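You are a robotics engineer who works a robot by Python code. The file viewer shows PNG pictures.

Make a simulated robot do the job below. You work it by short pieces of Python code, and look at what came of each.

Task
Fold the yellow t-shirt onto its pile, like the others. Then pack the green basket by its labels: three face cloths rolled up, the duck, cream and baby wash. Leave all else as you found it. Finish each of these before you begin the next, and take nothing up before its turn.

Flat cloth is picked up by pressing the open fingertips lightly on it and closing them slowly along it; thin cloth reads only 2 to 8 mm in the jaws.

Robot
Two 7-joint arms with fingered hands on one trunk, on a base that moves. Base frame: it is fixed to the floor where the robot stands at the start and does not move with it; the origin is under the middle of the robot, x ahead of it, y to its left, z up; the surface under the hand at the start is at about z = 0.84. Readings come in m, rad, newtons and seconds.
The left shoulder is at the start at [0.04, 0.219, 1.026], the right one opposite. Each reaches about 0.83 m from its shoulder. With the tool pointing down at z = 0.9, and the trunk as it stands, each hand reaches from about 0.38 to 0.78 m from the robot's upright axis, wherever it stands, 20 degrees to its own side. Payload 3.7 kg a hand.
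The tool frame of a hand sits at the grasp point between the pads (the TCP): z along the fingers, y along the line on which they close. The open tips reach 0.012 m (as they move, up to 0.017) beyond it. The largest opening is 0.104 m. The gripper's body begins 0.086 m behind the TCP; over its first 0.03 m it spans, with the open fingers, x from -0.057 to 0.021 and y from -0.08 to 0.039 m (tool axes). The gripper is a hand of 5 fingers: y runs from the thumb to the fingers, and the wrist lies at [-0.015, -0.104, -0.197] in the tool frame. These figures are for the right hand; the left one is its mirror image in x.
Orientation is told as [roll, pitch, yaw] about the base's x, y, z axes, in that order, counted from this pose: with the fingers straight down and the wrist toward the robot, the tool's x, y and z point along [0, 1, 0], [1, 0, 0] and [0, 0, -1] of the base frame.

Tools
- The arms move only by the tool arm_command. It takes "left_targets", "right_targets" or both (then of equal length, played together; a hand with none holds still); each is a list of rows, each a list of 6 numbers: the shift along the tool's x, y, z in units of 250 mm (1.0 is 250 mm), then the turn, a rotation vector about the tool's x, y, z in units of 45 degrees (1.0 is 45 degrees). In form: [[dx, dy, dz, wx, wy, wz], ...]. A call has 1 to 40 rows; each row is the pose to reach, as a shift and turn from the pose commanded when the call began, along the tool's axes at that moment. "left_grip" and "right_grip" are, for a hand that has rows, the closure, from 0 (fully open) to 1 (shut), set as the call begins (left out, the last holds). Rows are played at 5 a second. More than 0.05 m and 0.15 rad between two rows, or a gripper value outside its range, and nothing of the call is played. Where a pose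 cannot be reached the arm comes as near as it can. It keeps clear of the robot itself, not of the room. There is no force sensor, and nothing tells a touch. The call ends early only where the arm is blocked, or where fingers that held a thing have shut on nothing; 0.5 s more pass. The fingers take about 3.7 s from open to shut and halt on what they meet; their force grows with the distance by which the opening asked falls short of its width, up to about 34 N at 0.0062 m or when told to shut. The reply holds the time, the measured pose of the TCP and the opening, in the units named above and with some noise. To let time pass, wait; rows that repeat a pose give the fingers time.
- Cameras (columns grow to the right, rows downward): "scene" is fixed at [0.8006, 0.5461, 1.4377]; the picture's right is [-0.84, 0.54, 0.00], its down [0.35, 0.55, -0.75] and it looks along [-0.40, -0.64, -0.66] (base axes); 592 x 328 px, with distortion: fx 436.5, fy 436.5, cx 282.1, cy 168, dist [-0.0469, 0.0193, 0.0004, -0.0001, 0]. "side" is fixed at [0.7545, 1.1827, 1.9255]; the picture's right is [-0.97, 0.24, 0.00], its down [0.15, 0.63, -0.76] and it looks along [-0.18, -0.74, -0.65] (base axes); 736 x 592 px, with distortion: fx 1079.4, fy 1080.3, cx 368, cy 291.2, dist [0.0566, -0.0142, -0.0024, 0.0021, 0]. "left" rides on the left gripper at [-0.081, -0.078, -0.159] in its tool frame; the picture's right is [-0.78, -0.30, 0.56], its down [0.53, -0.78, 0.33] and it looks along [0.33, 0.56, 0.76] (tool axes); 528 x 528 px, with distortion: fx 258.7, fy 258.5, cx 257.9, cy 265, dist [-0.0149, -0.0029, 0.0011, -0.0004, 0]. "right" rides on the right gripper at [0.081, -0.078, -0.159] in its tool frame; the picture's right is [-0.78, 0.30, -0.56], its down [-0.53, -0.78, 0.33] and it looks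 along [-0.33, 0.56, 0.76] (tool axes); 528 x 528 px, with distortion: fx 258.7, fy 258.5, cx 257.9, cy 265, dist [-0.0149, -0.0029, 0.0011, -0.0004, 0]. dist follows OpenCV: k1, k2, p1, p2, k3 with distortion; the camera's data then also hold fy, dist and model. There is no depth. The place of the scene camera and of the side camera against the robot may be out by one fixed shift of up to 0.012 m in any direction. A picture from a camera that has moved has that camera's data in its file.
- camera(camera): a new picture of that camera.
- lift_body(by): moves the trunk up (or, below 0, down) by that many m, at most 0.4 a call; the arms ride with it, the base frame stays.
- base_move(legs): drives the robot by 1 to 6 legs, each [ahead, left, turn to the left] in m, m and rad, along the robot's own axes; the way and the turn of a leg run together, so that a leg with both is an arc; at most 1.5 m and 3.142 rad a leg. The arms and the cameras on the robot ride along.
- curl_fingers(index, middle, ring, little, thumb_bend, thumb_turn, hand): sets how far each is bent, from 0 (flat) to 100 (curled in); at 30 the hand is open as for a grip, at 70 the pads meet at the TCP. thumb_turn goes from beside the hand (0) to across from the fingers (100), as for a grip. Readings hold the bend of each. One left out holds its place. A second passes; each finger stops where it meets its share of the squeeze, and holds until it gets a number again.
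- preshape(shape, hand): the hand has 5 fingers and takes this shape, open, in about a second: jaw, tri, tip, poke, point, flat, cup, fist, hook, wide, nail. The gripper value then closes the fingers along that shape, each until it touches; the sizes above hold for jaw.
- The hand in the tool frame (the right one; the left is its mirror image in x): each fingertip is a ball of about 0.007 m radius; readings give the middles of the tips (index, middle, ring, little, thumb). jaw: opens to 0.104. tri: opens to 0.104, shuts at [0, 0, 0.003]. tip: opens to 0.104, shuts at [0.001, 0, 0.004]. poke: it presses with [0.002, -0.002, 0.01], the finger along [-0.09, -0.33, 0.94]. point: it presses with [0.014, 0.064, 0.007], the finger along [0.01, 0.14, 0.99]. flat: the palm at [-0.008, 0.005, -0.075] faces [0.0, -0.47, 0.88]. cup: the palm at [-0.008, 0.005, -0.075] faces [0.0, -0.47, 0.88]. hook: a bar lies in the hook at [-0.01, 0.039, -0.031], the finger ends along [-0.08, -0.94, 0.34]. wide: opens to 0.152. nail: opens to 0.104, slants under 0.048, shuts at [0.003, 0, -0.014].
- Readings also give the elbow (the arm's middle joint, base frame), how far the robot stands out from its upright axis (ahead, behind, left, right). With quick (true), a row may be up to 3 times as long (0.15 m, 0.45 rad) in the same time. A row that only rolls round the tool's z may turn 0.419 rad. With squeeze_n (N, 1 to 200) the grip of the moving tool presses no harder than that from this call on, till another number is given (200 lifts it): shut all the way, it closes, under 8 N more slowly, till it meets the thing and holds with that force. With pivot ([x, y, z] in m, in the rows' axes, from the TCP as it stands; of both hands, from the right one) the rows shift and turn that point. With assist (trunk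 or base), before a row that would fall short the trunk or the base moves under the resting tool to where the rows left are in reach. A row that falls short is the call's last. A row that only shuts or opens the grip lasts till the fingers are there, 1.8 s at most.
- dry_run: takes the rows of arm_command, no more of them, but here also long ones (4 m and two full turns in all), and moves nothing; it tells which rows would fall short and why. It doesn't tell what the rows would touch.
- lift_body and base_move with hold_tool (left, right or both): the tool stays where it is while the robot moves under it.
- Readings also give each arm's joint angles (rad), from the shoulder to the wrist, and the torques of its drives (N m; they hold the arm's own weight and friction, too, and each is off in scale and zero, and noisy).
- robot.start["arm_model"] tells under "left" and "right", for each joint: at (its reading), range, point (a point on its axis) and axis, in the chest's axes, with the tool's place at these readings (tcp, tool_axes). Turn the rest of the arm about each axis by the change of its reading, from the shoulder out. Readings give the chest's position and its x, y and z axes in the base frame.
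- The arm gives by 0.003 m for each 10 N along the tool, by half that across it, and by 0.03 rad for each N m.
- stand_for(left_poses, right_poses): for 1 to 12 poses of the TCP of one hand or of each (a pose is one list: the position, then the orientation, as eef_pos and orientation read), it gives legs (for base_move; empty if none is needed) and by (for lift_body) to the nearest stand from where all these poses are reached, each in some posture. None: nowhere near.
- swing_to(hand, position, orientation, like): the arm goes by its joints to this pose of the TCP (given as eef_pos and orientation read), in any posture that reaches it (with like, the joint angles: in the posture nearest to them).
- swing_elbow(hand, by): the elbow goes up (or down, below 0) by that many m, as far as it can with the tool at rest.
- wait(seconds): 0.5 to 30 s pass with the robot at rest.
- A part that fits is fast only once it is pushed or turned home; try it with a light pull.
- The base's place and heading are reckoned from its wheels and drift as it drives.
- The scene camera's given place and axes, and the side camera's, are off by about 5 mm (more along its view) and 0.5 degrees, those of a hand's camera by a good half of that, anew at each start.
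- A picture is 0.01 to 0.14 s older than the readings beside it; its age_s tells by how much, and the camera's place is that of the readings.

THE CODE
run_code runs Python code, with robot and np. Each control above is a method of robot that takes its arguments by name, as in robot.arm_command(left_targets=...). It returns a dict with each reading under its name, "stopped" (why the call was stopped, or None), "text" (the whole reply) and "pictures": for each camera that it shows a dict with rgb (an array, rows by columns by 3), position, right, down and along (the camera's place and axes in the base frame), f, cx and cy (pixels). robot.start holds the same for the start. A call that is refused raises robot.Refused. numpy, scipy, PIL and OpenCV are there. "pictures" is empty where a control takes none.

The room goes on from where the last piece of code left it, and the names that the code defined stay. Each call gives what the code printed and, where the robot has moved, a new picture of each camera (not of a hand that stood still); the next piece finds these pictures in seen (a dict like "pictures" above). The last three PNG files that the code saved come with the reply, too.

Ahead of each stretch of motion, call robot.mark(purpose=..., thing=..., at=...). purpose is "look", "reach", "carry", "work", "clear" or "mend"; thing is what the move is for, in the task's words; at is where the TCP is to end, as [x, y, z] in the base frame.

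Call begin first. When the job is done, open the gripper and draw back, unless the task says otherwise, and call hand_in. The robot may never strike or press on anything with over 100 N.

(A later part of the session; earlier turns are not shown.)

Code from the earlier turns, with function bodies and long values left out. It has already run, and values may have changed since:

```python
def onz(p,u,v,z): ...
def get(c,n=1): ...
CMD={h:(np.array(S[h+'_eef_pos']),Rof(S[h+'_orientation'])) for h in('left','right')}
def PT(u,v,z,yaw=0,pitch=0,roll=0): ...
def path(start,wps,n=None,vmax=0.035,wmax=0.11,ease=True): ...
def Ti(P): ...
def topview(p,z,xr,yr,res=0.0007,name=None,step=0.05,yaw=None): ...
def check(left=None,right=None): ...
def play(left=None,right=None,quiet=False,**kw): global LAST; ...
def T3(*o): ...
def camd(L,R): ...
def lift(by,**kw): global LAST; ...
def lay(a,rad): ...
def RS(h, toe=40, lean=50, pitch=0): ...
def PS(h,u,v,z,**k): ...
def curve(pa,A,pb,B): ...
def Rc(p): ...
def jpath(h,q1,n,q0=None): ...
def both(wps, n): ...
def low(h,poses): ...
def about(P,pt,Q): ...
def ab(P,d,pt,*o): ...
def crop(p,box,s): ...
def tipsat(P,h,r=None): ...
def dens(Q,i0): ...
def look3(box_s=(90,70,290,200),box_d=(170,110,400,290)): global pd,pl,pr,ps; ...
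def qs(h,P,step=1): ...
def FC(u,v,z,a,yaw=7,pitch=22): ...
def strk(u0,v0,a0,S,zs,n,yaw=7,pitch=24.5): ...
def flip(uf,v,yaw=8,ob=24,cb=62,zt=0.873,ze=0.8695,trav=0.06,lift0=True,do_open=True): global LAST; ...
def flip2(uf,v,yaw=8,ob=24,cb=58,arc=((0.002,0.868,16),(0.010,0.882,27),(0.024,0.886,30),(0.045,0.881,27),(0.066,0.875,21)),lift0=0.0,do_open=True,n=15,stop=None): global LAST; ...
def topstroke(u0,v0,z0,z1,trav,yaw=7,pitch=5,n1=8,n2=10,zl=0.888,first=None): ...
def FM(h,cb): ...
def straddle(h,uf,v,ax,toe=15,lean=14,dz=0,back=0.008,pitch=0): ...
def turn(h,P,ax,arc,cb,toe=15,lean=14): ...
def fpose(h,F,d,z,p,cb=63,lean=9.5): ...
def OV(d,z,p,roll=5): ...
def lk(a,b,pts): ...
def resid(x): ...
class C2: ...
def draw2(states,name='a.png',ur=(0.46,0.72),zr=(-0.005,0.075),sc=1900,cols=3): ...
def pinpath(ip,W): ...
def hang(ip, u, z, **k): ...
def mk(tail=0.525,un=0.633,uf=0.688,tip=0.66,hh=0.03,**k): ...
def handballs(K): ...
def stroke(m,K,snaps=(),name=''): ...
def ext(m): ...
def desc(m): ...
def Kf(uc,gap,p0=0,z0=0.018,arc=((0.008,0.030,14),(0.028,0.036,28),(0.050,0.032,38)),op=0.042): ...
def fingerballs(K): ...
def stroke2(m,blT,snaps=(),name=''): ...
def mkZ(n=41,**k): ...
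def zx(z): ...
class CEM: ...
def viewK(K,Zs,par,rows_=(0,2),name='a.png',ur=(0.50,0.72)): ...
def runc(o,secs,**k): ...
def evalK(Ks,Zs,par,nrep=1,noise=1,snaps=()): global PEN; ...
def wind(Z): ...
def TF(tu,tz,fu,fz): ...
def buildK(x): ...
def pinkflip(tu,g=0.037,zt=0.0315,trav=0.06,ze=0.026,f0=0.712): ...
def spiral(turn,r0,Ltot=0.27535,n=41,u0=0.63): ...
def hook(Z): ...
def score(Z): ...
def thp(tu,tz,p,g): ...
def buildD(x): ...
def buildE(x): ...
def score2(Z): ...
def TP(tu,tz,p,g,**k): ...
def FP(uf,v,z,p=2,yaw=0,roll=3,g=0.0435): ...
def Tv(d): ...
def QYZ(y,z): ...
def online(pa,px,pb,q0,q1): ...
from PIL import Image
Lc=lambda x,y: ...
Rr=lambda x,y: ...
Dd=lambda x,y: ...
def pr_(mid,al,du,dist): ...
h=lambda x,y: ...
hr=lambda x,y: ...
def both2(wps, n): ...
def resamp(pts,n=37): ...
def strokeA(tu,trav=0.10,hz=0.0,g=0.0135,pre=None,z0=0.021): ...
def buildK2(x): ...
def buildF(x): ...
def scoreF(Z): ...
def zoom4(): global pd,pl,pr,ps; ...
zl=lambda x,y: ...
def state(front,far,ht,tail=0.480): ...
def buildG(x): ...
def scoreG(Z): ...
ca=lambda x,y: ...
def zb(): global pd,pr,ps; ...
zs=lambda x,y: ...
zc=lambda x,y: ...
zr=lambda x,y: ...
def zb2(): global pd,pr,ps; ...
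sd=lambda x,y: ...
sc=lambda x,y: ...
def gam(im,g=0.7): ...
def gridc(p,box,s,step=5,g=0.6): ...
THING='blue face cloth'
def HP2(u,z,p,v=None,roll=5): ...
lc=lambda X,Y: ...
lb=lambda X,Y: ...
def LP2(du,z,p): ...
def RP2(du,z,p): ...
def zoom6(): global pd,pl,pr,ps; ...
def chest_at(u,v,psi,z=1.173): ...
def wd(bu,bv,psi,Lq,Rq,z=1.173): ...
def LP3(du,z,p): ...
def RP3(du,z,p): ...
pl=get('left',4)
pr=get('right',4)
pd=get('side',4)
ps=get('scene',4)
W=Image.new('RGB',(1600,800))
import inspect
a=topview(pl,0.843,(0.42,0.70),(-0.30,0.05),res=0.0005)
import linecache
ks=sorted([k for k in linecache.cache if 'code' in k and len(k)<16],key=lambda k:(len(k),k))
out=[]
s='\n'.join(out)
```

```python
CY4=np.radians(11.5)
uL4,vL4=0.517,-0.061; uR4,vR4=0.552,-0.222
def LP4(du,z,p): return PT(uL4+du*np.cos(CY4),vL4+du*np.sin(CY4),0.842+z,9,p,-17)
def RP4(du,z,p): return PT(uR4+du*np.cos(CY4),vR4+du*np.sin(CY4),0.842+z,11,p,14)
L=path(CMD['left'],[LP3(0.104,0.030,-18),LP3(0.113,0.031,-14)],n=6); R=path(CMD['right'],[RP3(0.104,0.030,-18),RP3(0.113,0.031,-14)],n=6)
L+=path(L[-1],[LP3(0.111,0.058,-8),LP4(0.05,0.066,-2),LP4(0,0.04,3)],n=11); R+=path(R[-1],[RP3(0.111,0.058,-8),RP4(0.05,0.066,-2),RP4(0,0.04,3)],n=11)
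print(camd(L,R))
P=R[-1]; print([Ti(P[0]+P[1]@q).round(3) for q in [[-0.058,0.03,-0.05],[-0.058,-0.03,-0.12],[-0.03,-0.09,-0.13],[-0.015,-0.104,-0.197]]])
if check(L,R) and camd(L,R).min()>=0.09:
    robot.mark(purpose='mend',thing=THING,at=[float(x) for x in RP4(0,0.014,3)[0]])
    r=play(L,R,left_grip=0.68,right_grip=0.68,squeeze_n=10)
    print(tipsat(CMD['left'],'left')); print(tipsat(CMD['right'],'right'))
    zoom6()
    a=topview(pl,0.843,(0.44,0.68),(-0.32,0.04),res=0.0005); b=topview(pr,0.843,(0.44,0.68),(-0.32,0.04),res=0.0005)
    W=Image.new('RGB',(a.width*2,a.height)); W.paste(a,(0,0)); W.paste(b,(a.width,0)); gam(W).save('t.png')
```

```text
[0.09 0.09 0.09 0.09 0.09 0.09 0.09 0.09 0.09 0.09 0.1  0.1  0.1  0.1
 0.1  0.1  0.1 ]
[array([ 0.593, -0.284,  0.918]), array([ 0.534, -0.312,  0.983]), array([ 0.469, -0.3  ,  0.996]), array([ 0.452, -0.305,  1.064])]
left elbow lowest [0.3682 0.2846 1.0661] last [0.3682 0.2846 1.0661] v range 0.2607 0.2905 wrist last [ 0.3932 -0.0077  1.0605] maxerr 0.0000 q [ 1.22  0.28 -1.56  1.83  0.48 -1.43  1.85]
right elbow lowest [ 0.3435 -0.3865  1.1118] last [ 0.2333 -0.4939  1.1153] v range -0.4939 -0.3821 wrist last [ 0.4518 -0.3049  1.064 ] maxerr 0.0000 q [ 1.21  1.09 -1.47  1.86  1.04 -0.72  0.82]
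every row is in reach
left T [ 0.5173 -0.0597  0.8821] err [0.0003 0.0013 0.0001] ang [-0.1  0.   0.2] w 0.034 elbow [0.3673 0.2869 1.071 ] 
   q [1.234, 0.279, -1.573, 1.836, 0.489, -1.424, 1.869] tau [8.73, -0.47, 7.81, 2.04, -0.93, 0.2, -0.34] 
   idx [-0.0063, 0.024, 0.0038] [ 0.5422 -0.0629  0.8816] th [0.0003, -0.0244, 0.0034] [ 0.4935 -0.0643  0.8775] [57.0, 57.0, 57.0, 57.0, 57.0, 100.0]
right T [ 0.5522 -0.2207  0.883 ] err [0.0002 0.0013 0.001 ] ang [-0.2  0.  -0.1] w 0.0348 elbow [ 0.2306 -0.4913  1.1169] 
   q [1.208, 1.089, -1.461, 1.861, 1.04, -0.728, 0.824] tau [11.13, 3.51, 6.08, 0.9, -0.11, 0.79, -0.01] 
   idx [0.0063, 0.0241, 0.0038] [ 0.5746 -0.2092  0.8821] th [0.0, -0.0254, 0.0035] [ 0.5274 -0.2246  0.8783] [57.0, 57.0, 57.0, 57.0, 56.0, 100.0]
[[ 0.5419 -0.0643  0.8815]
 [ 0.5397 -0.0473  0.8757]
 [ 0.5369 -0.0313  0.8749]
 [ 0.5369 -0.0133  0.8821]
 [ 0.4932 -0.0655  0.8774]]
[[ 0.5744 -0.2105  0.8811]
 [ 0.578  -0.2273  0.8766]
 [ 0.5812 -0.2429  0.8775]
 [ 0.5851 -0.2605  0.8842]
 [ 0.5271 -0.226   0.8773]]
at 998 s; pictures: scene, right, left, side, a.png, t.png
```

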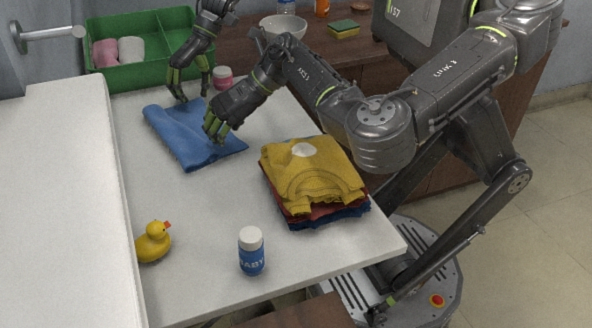

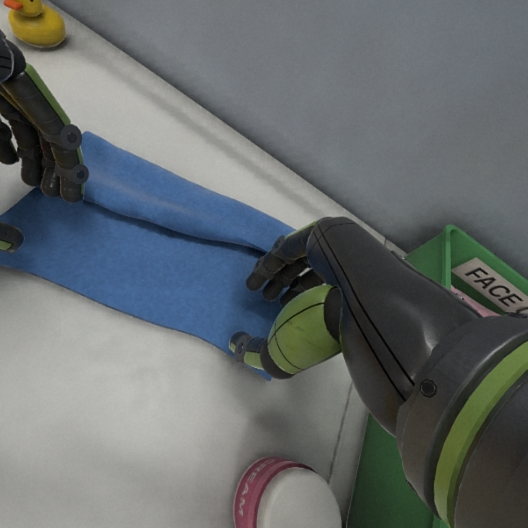

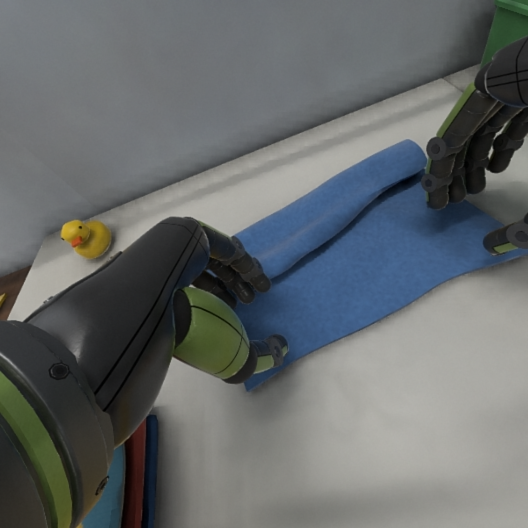

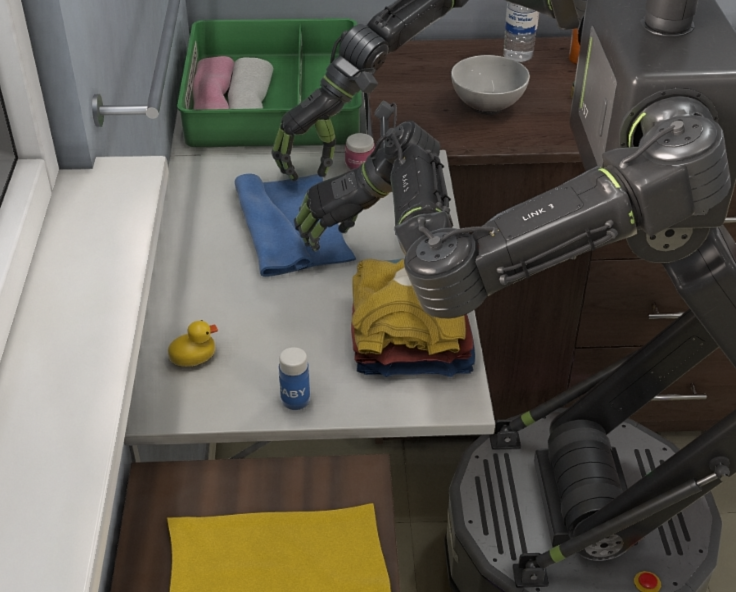

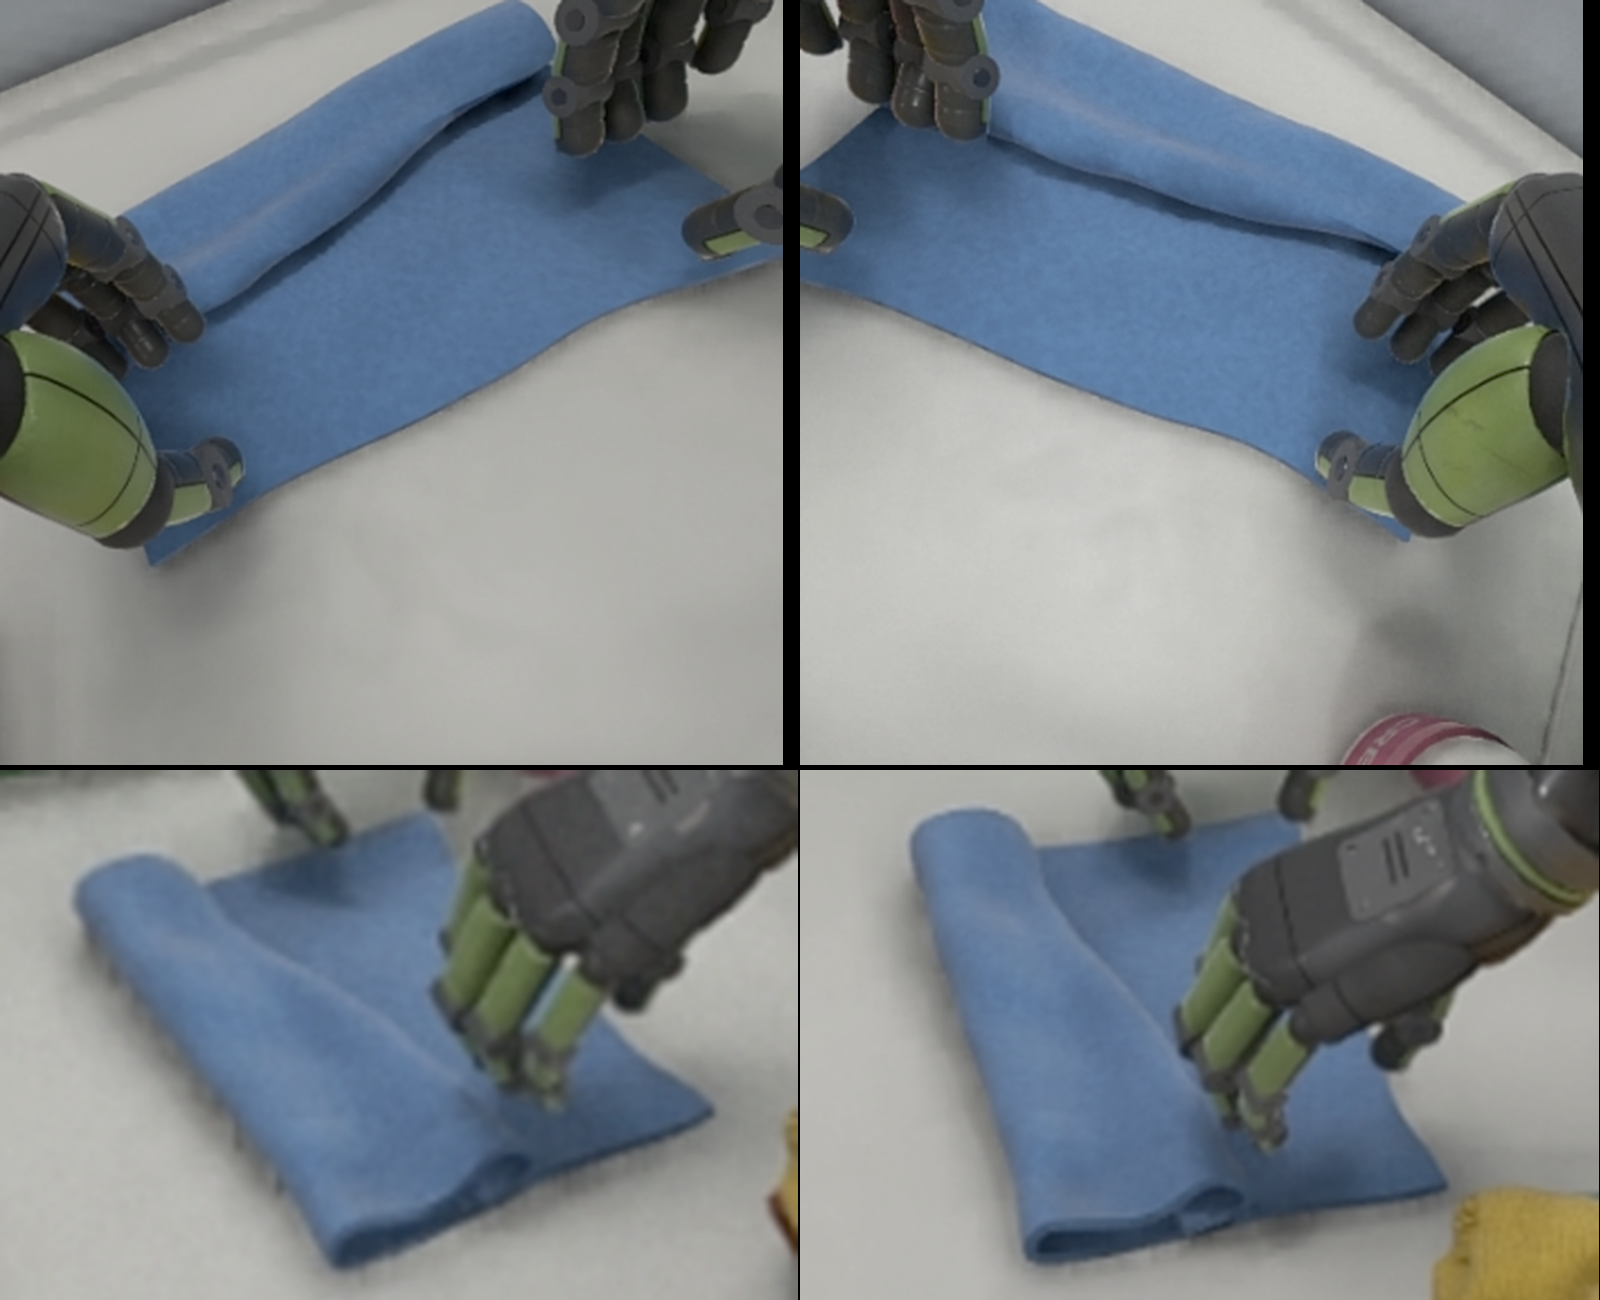

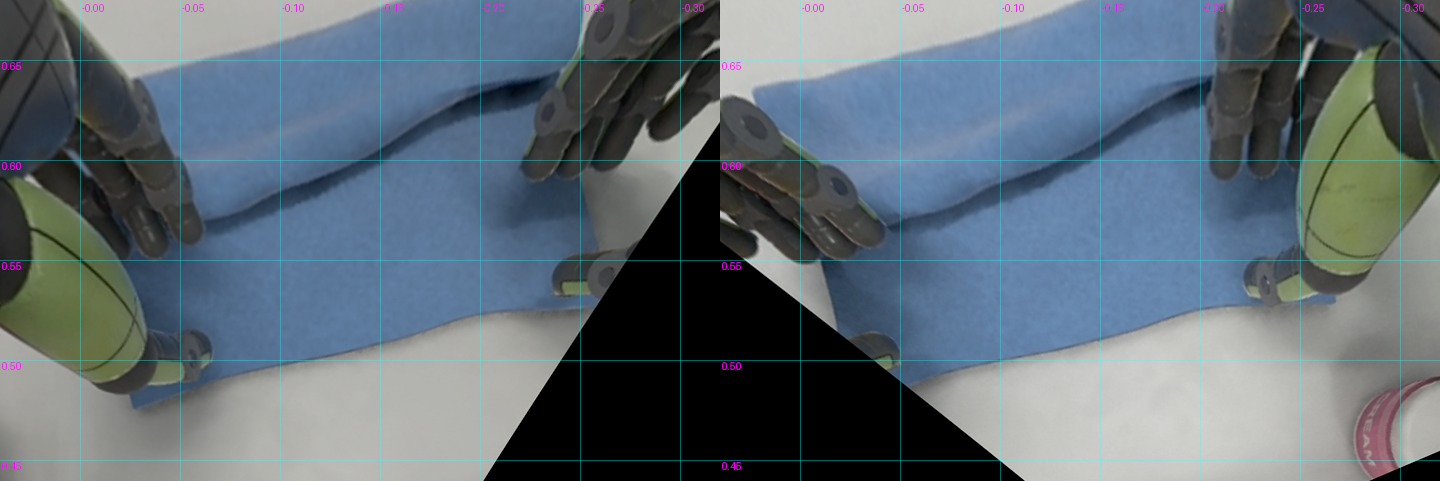

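```python
uL4,vL4=0.525,-0.061; uR4,vR4=0.562,-0.218
L=path(CMD['left'],[LP4(0,0.0148,5)],n=6); R=path(CMD['right'],[RP4(0,0.0146,4)],n=6)
print(tipsat(L[-1],'left')); print(tipsat(R[-1],'right'))
r=play(L,R,squeeze_n=10)
zoom6()
```

```text
[[ 0.5499 -0.0643  0.8571]
 [ 0.5479 -0.0473  0.8514]
 [ 0.5451 -0.0313  0.8506]
 [ 0.5449 -0.0133  0.8578]
 [ 0.5014 -0.0655  0.8513]]
[[ 0.5844 -0.2065  0.8561]
 [ 0.5881 -0.2233  0.8516]
 [ 0.5913 -0.2389  0.8525]
 [ 0.595  -0.2565  0.8592]
 [ 0.5372 -0.222   0.8514]]
left T [ 0.5244 -0.0595  0.858 ] err [-0.0006  0.0015  0.0012] ang [0.2 0.  0. ] w 0.034 elbow [0.3628 0.284  1.0569] 
   q [1.19, 0.269, -1.607, 1.785, 0.405, -1.381, 1.874] tau [7.88, -0.72, 6.09, 1.95, -0.52, 0.07, -0.34] 
   idx [-0.0063, 0.024, 0.0038] [ 0.5493 -0.0628  0.8583] th [0.0003, -0.0244, 0.0034] [ 0.5008 -0.064   0.8526] [57.0, 57.0, 57.0, 57.0, 57.0, 100.0]
right T [ 0.5616 -0.2163  0.8595] err [-0.0004  0.0017  0.0029] ang [-0.2 -0.1  0.1] w 0.0348 elbow [ 0.2383 -0.4836  1.104 ] 
   q [1.155, 1.045, -1.466, 1.799, 0.977, -0.668, 0.838] tau [9.93, 2.89, 5.12, 0.48, -0.17, 0.57, -0.01] 
   idx [0.0063, 0.0241, 0.0038] [ 0.584  -0.2047  0.859 ] th [0.0, -0.0254, 0.0035] [ 0.5368 -0.2203  0.8543] [57.0, 57.0, 58.0, 57.0, 56.0, 100.0]
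at 999 s; pictures: scene, right, left, side, a.png
```

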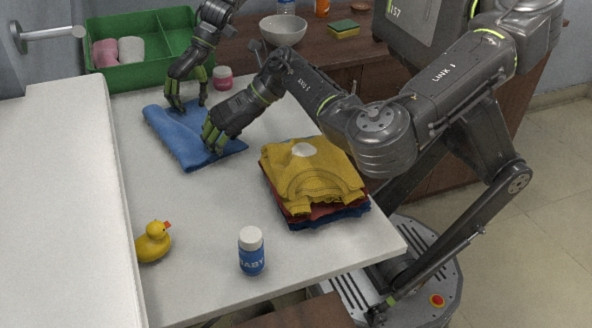

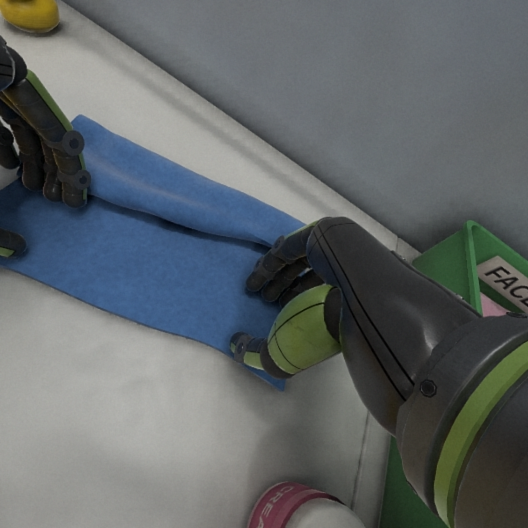

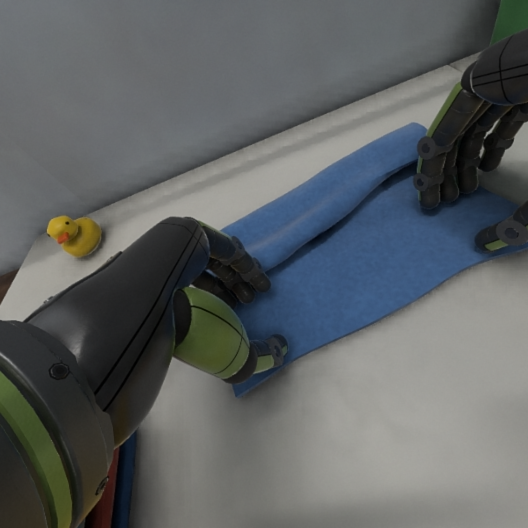

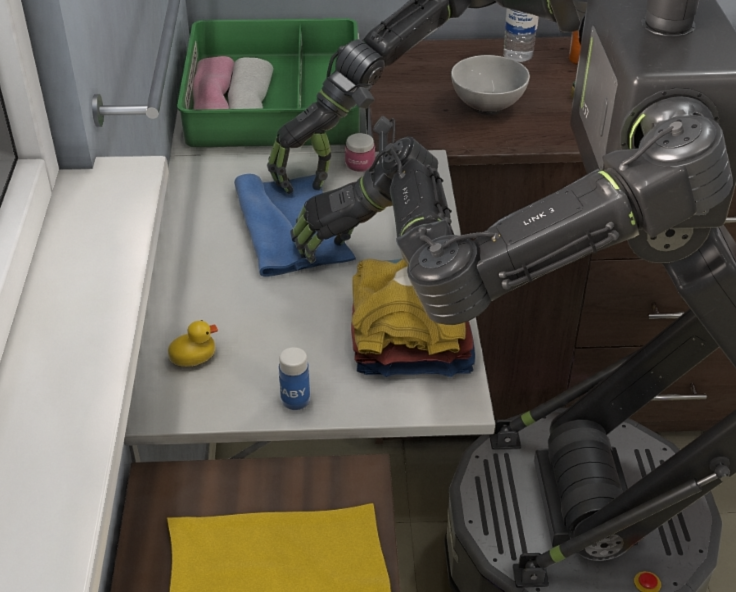

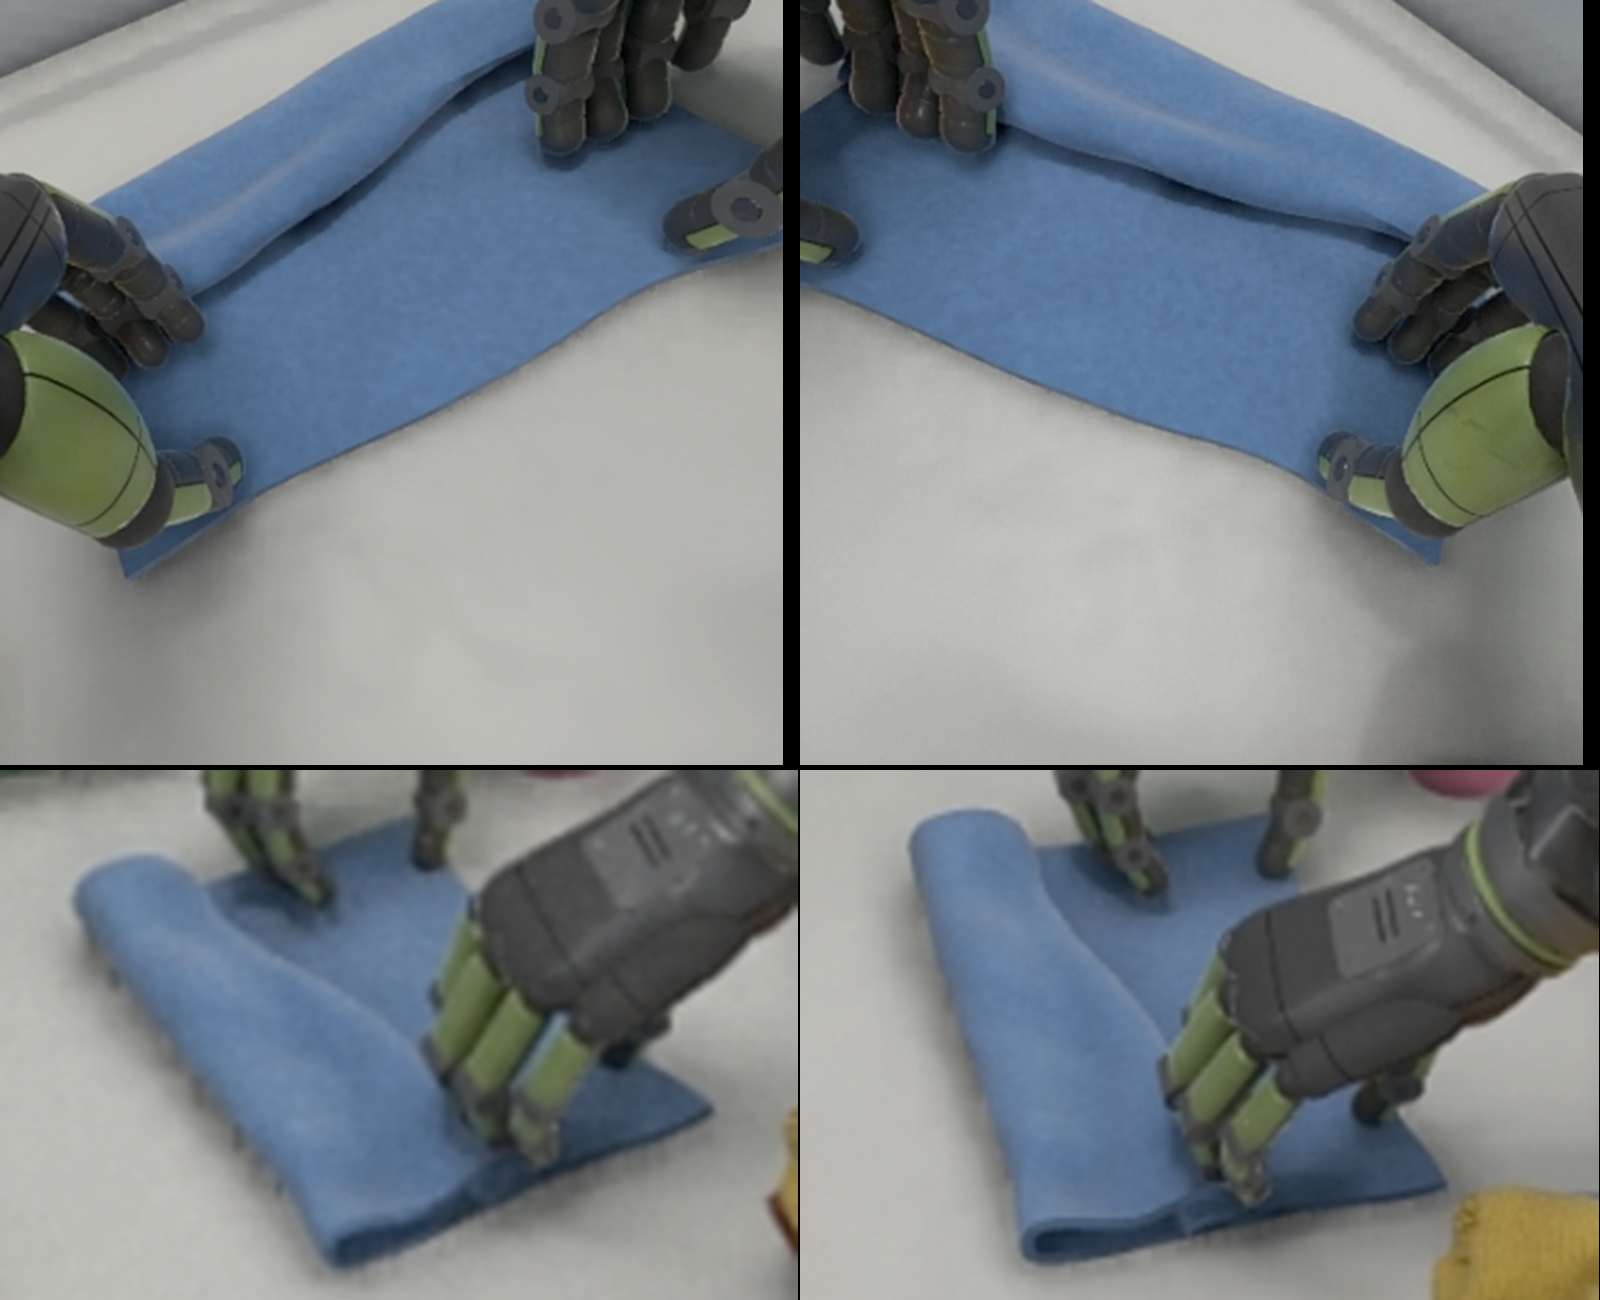

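```python
L=[LP4(-0.001,0.0138,6)]*2+[LP4(-0.002,0.0140,6)]*2+[LP4(-0.002,0.0145,6)]*4
R=[RP4(0,0.0142,6)]*2+[RP4(-0.001,0.0143,6)]*2+[RP4(-0.001,0.0147,6)]*4
r=play(L,R,left_grip=1,right_grip=1,squeeze_n=10)
zoom6()
```

```text
left T [ 0.5241 -0.0593  0.8598] err [0.0011 0.0021 0.0033] ang [ 0.4 -0.4  0. ] w 0.0 elbow [0.3628 0.284  1.0569] 
   q [1.189, 0.267, -1.614, 1.796, 0.375, -1.393, 1.883] tau [6.03, -1.51, 4.19, 2.23, 0.77, 0.09, -0.35] 
   idx [-0.0063, 0.0045, 0.0039] [ 0.5299 -0.0656  0.8584] th [-0.0004, -0.0112, 0.0033] [ 0.5137 -0.0623  0.8555] [68.0, 71.0, 71.0, 72.0, 70.0, 100.0]
right T [ 0.5624 -0.2165  0.8611] err [0.0014 0.0017 0.0044] ang [-0.1 -0.2  0.1] w 0.0 elbow [ 0.2347 -0.4864  1.106 ] 
   q [1.159, 1.059, -1.487, 1.817, 0.923, -0.627, 0.881] tau [8.71, 3.46, 3.27, 0.4, 0.06, -0.02, 0.01] 
   idx [0.0072, 0.002, 0.0041] [ 0.5631 -0.2083  0.8591] th [0.0007, -0.0133, 0.0035] [ 0.5495 -0.2175  0.8565] [70.0, 71.0, 71.0, 72.0, 70.0, 100.0]
at 1002 s; pictures: scene, right, left, side, a.png
```

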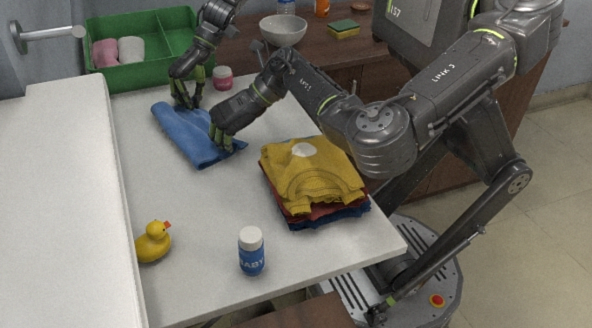

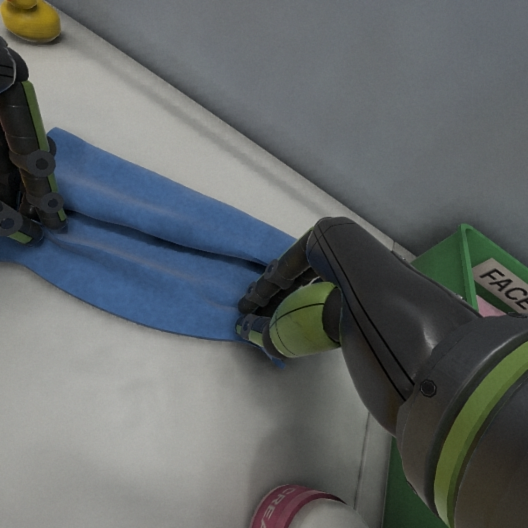

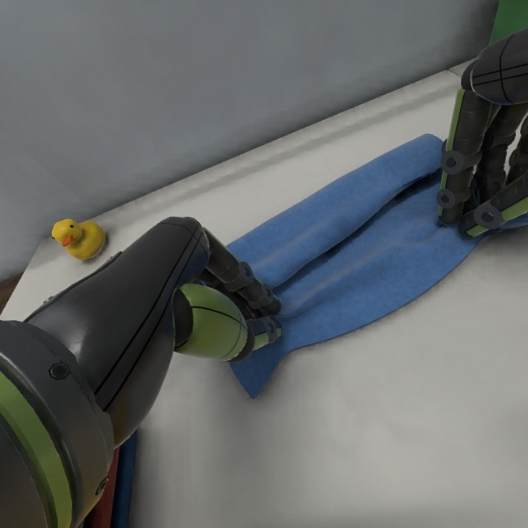

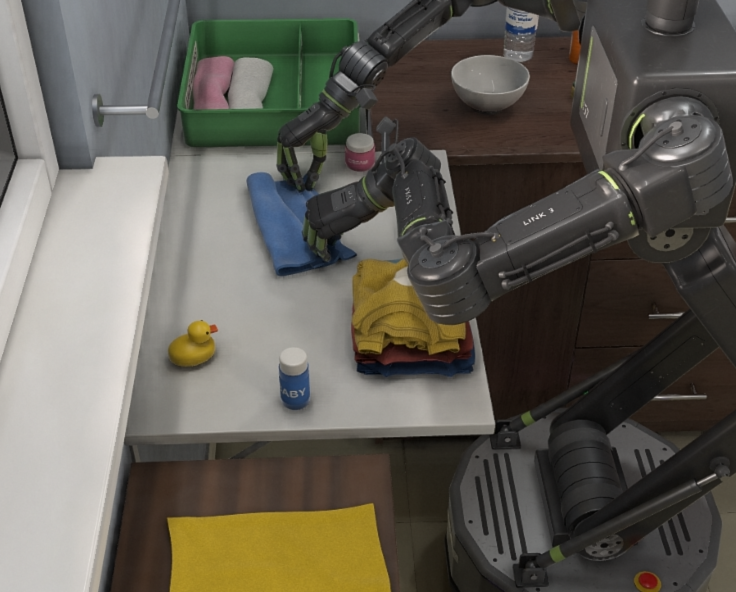

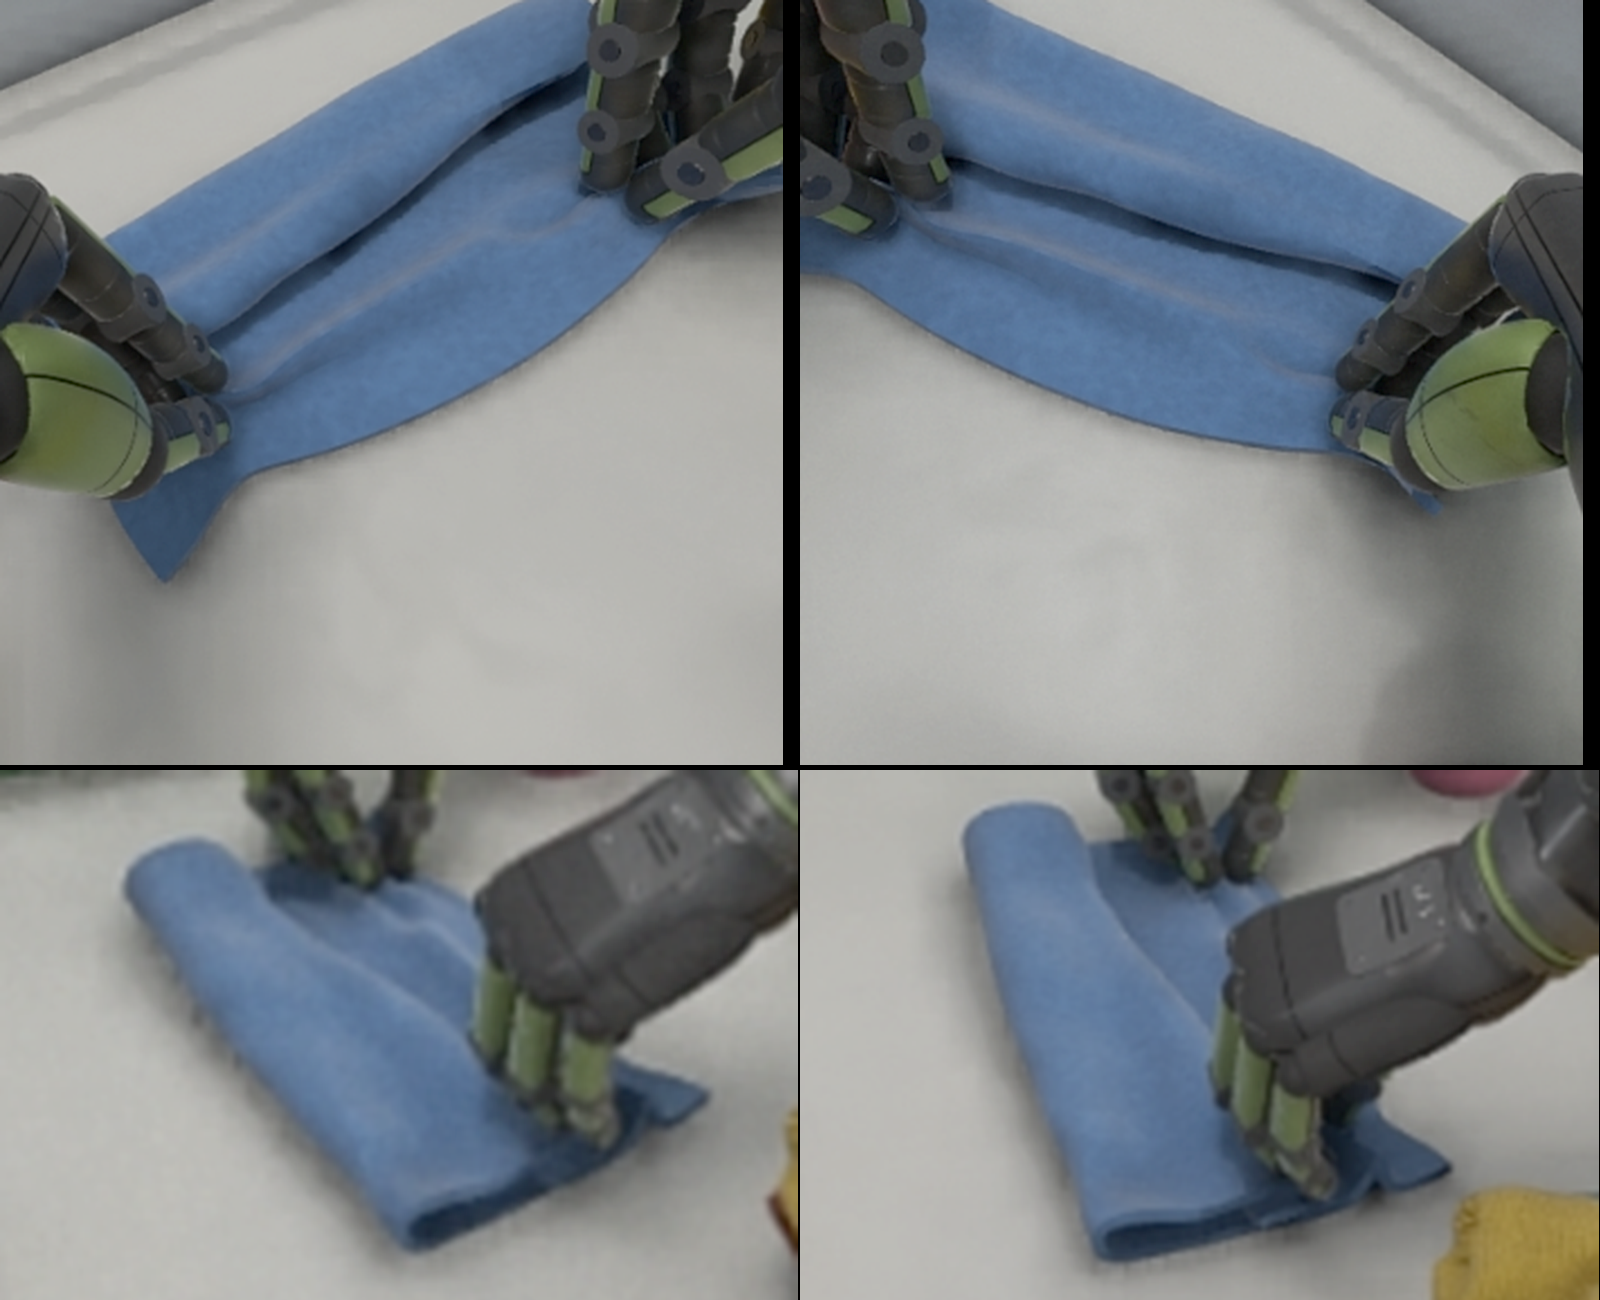

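```python
L=path(CMD['left'],[LP4(-0.004,0.045,6)],n=6); R=path(CMD['right'],[RP4(-0.005,0.045,6)],n=6)
r=play(L,R,squeeze_n=200)
zoom6()
```

```text
left T [ 0.5207 -0.06    0.8867] err [-0.0004  0.0018 -0.0003] ang [0.3 0.  0. ] w 0.0 elbow [0.3678 0.2851 1.071 ] 
   q [1.236, 0.272, -1.587, 1.845, 0.436, -1.442, 1.876] tau [8.73, -0.97, 7.53, 1.89, -1.02, -0.08, -0.32] 
   idx [-0.0066, 0.0002, 0.0021] [ 0.522  -0.0668  0.8866] th [0.003, 0.0014, 0.0013] [ 0.5219 -0.0573  0.8848] [71.0, 70.0, 73.0, 72.0, 73.0, 100.0]
right T [ 0.5571 -0.2174  0.8881] err [-0.      0.0016  0.0011] ang [-0.1  0.1  0.1] w 0.0 elbow [ 0.2299 -0.4924  1.117 ] 
   q [1.206, 1.093, -1.466, 1.874, 0.979, -0.688, 0.866] tau [11.44, 3.65, 6.44, 0.4, -0.28, 0.62, 0.01] 
   idx [0.0071, 0.0005, 0.0036] [ 0.5563 -0.2096  0.8864] th [0.0019, -0.0042, 0.0023] [ 0.5527 -0.2158  0.8859] [71.0, 70.0, 72.0, 72.0, 74.0, 100.0]
at 1004 s; pictures: scene, right, left, side, a.png
```

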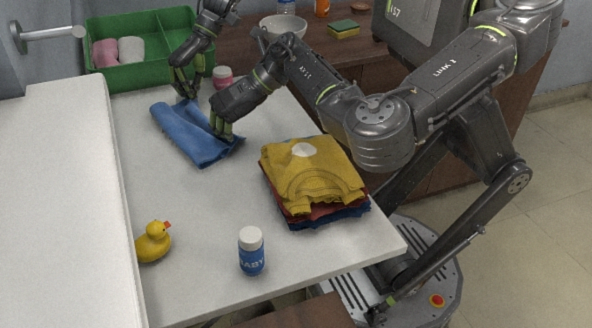

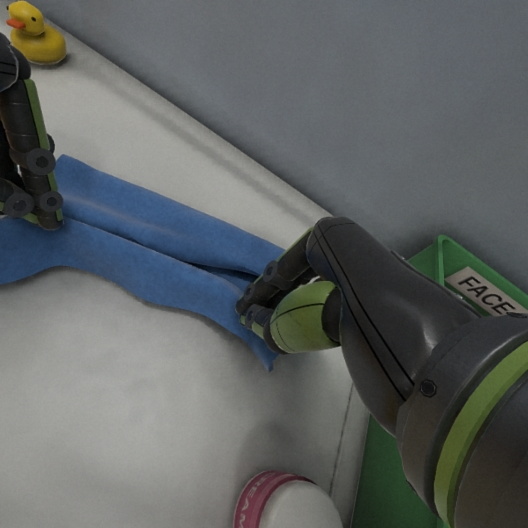

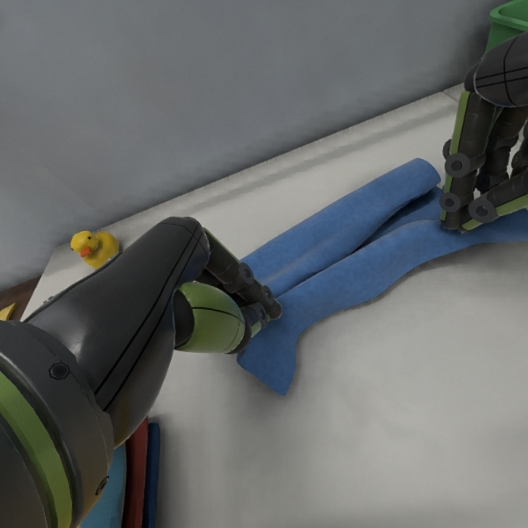

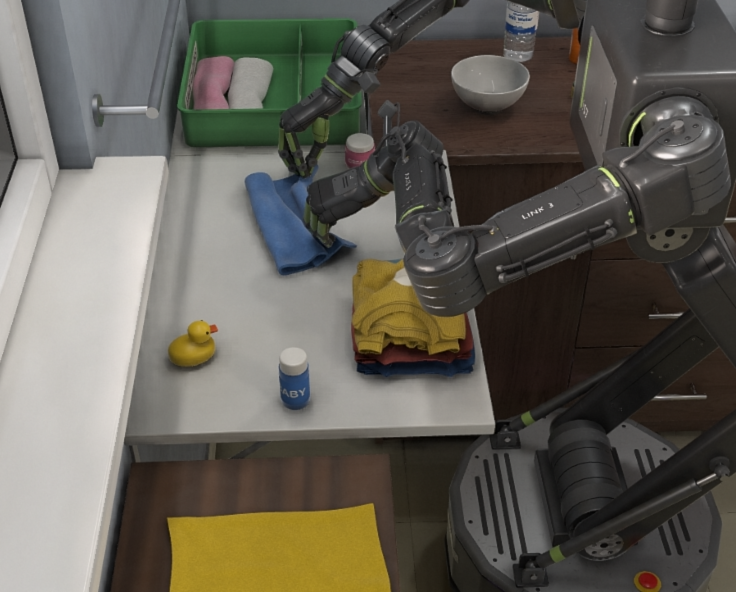

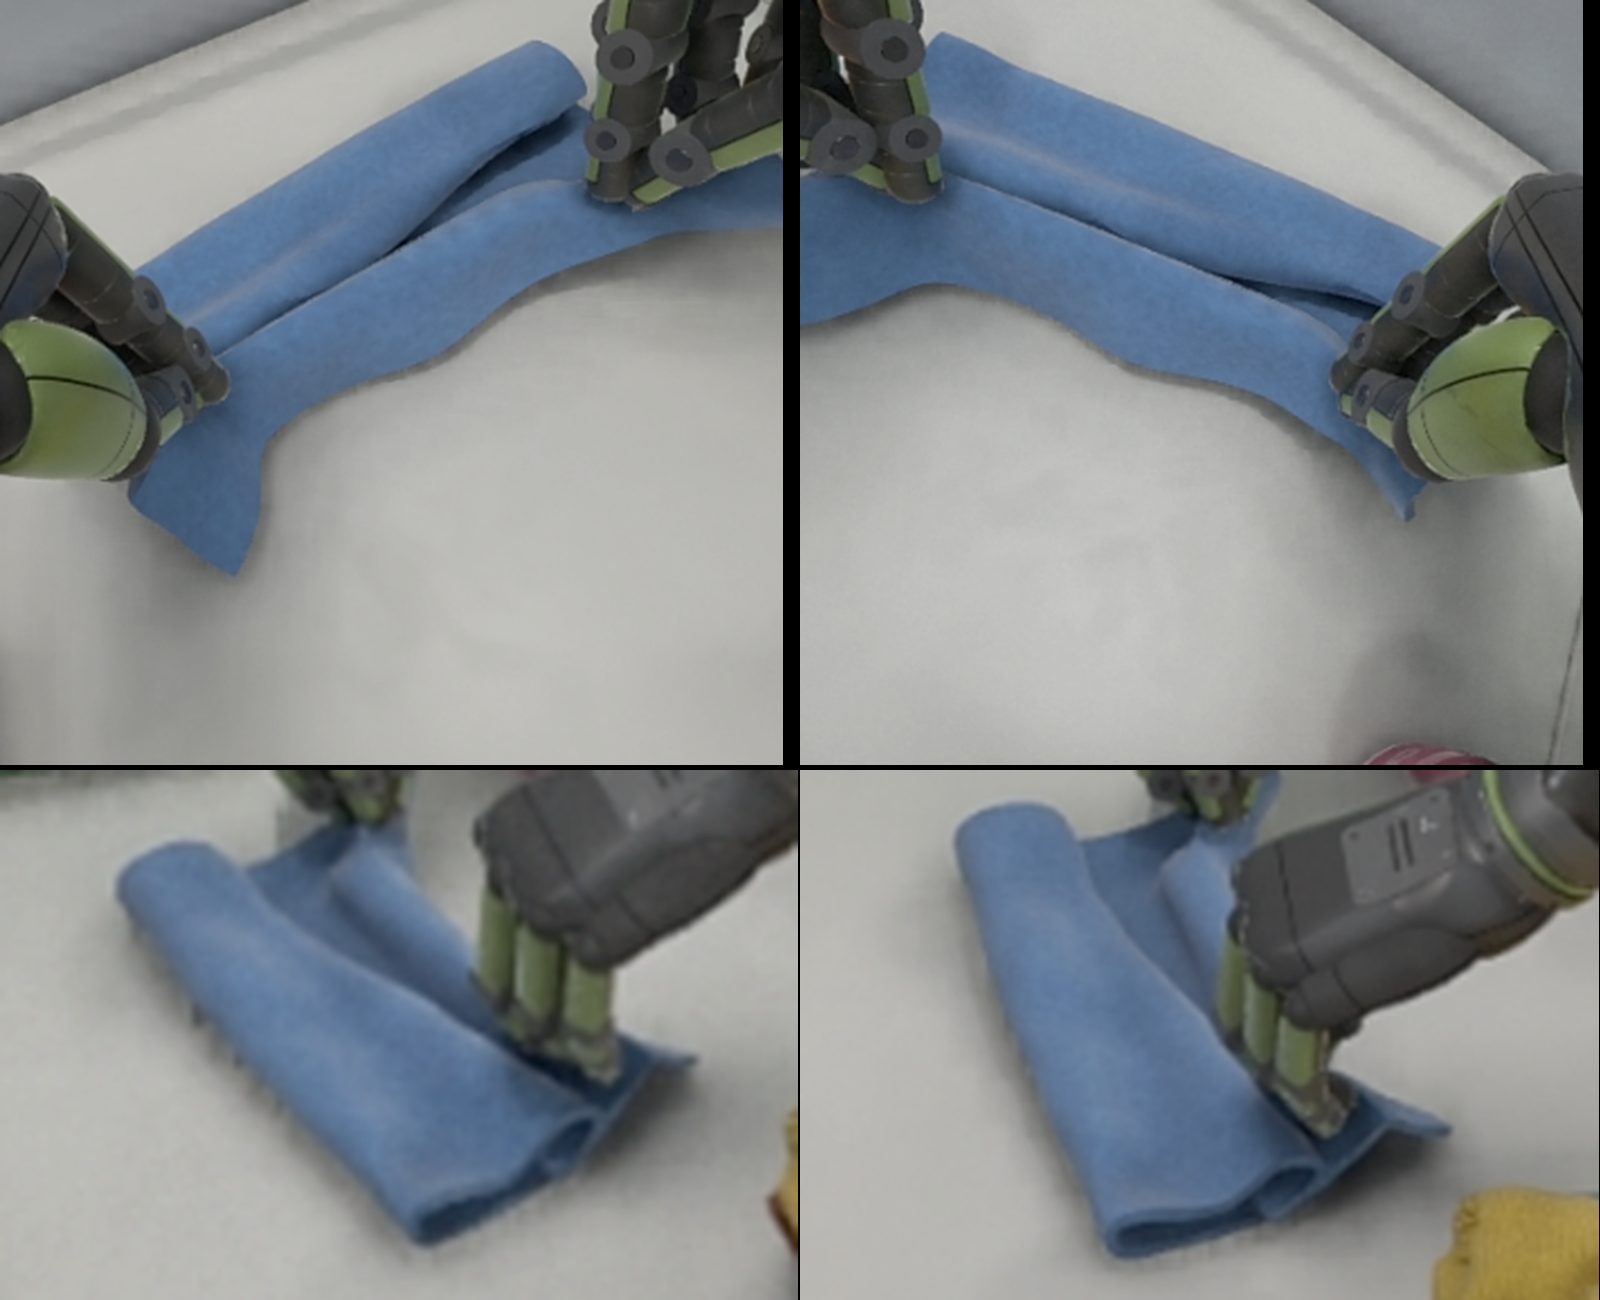

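```python
d0=np.linalg.norm(CMD['left'][0]-CMD['right'][0]); print(d0)
def HB(u,v,z,cy,p,d=0.1595,ly=-2,ry=0,lr=-17,rr=14):
    a=np.radians(cy); e=np.array([-np.sin(a),np.cos(a)])*d/2
    return PT(u+e[0],v+e[1],z,cy+ly,p,lr),PT(u-e[0],v-e[1],z,cy+ry,p,rr)
def HBpath(wps,n,ease=True,**kw):
    W=[HB(*w,**kw) for w in wps]
    return path(CMD['left'],[a for a,b in W],n=n,ease=ease),path(CMD['right'],[b for a,b in W],n=n,ease=ease)
L,R=HBpath([(0.54,-0.138,0.95,12,8),(0.525,-0.13,1.03,8,12),(0.495,-0.122,1.09,3,17),(0.465,-0.118,1.118,0,20)],22)
print(camd(L,R),np.round([np.linalg.norm(a[0]-b[0]) for a,b in zip(L,R)],3))
ok=check(L,R)
```

```text
0.16127333041536987
[0.09 0.09 0.09 0.09 0.09 0.09 0.09 0.09 0.09 0.09 0.09 0.09 0.09 0.09
 0.09 0.09 0.09 0.09 0.09 0.09 0.09 0.09] [0.161 0.161 0.161 0.16  0.16  0.159 0.159 0.159 0.158 0.158 0.159 0.159
 0.159 0.159 0.159 0.159 0.159 0.159 0.159 0.159 0.159 0.16 ]
left elbow lowest [0.3696 0.2825 1.0756] last [0.3757 0.3171 1.1909] v range 0.2816 0.3171 wrist last [0.3065 0.0393 1.2554] maxerr 0.0000 q [ 1.61  0.38 -1.29  2.24  0.74 -1.68  1.72]
right elbow lowest [ 0.23   -0.4958  1.1184] last [ 0.1896 -0.5199  1.1827] v range -0.5199 -0.4958 wrist last [ 0.3026 -0.2599  1.2586] maxerr 0.0000 q [ 1.6   1.27 -1.21  2.45  1.02 -1.24  1.31]
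every row is in reach
at 1004 s; pictures: scene, side
```

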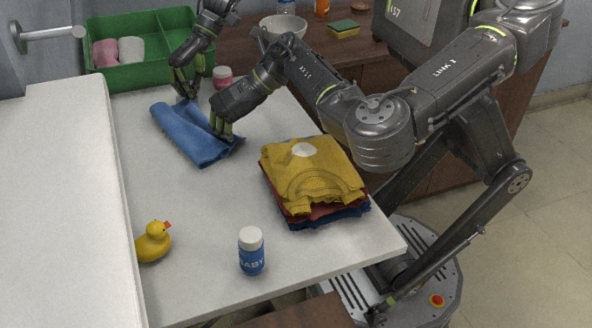

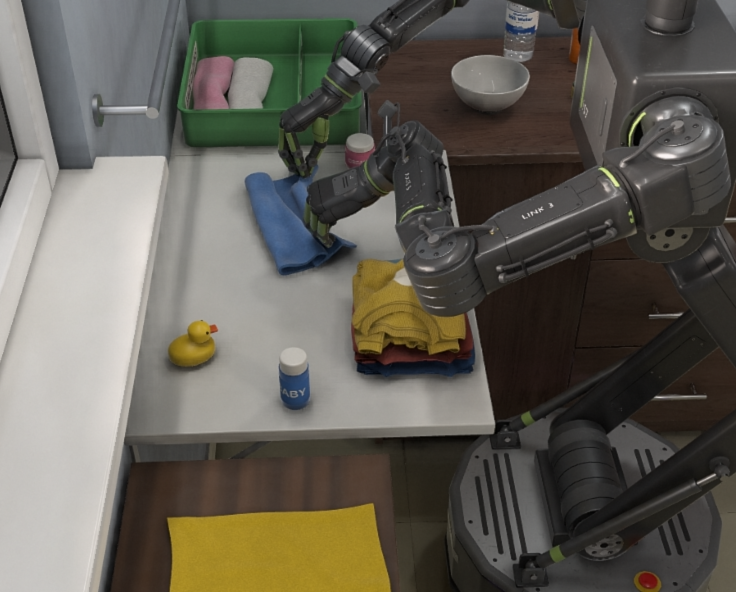

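```python
robot.mark(purpose='mend',thing=THING,at=[float(x) for x in R[-1][0]])
r=play(L,R)
look3((130,0,330,180),(220,20,440,280))
```

```text
left T [ 0.4652 -0.0369  1.118 ] err [0.0002 0.0014 0.    ] ang [ 0.1 -0.1 -0.1] w 0.0 elbow [0.3752 0.3193 1.1909] 
   q [1.607, 0.38, -1.285, 2.244, 0.74, -1.684, 1.716] tau [7.87, -0.15, 6.87, -1.03, -1.28, 0.19, -0.35] 
   idx [-0.0058, -0.0013, 0.0025] [ 0.4639 -0.0431  1.1169] th [0.003, 0.0014, 0.0013] [ 0.4673 -0.0345  1.1165] [71.0, 70.0, 73.0, 72.0, 73.0, 100.0]
right T [ 0.4648 -0.1963  1.1186] err [-0.0002  0.0015  0.0006] ang [ 0.1 -0.  -0.3] w 0.0 elbow [ 0.1889 -0.5169  1.1839] 
   q [1.588, 1.269, -1.189, 2.457, 1.025, -1.248, 1.316] tau [7.11, 0.8, 4.83, -2.01, -0.87, 0.63, 0.02] 
   idx [0.0071, 0.0005, 0.0036] [ 0.4659 -0.1885  1.1171] th [-0.0009, -0.0043, 0.0022] [ 0.4615 -0.1966  1.1149] [71.0, 70.0, 72.0, 72.0, 74.0, 100.0]
at 1011 s; pictures: scene, right, left, side, h.png, s.png
```

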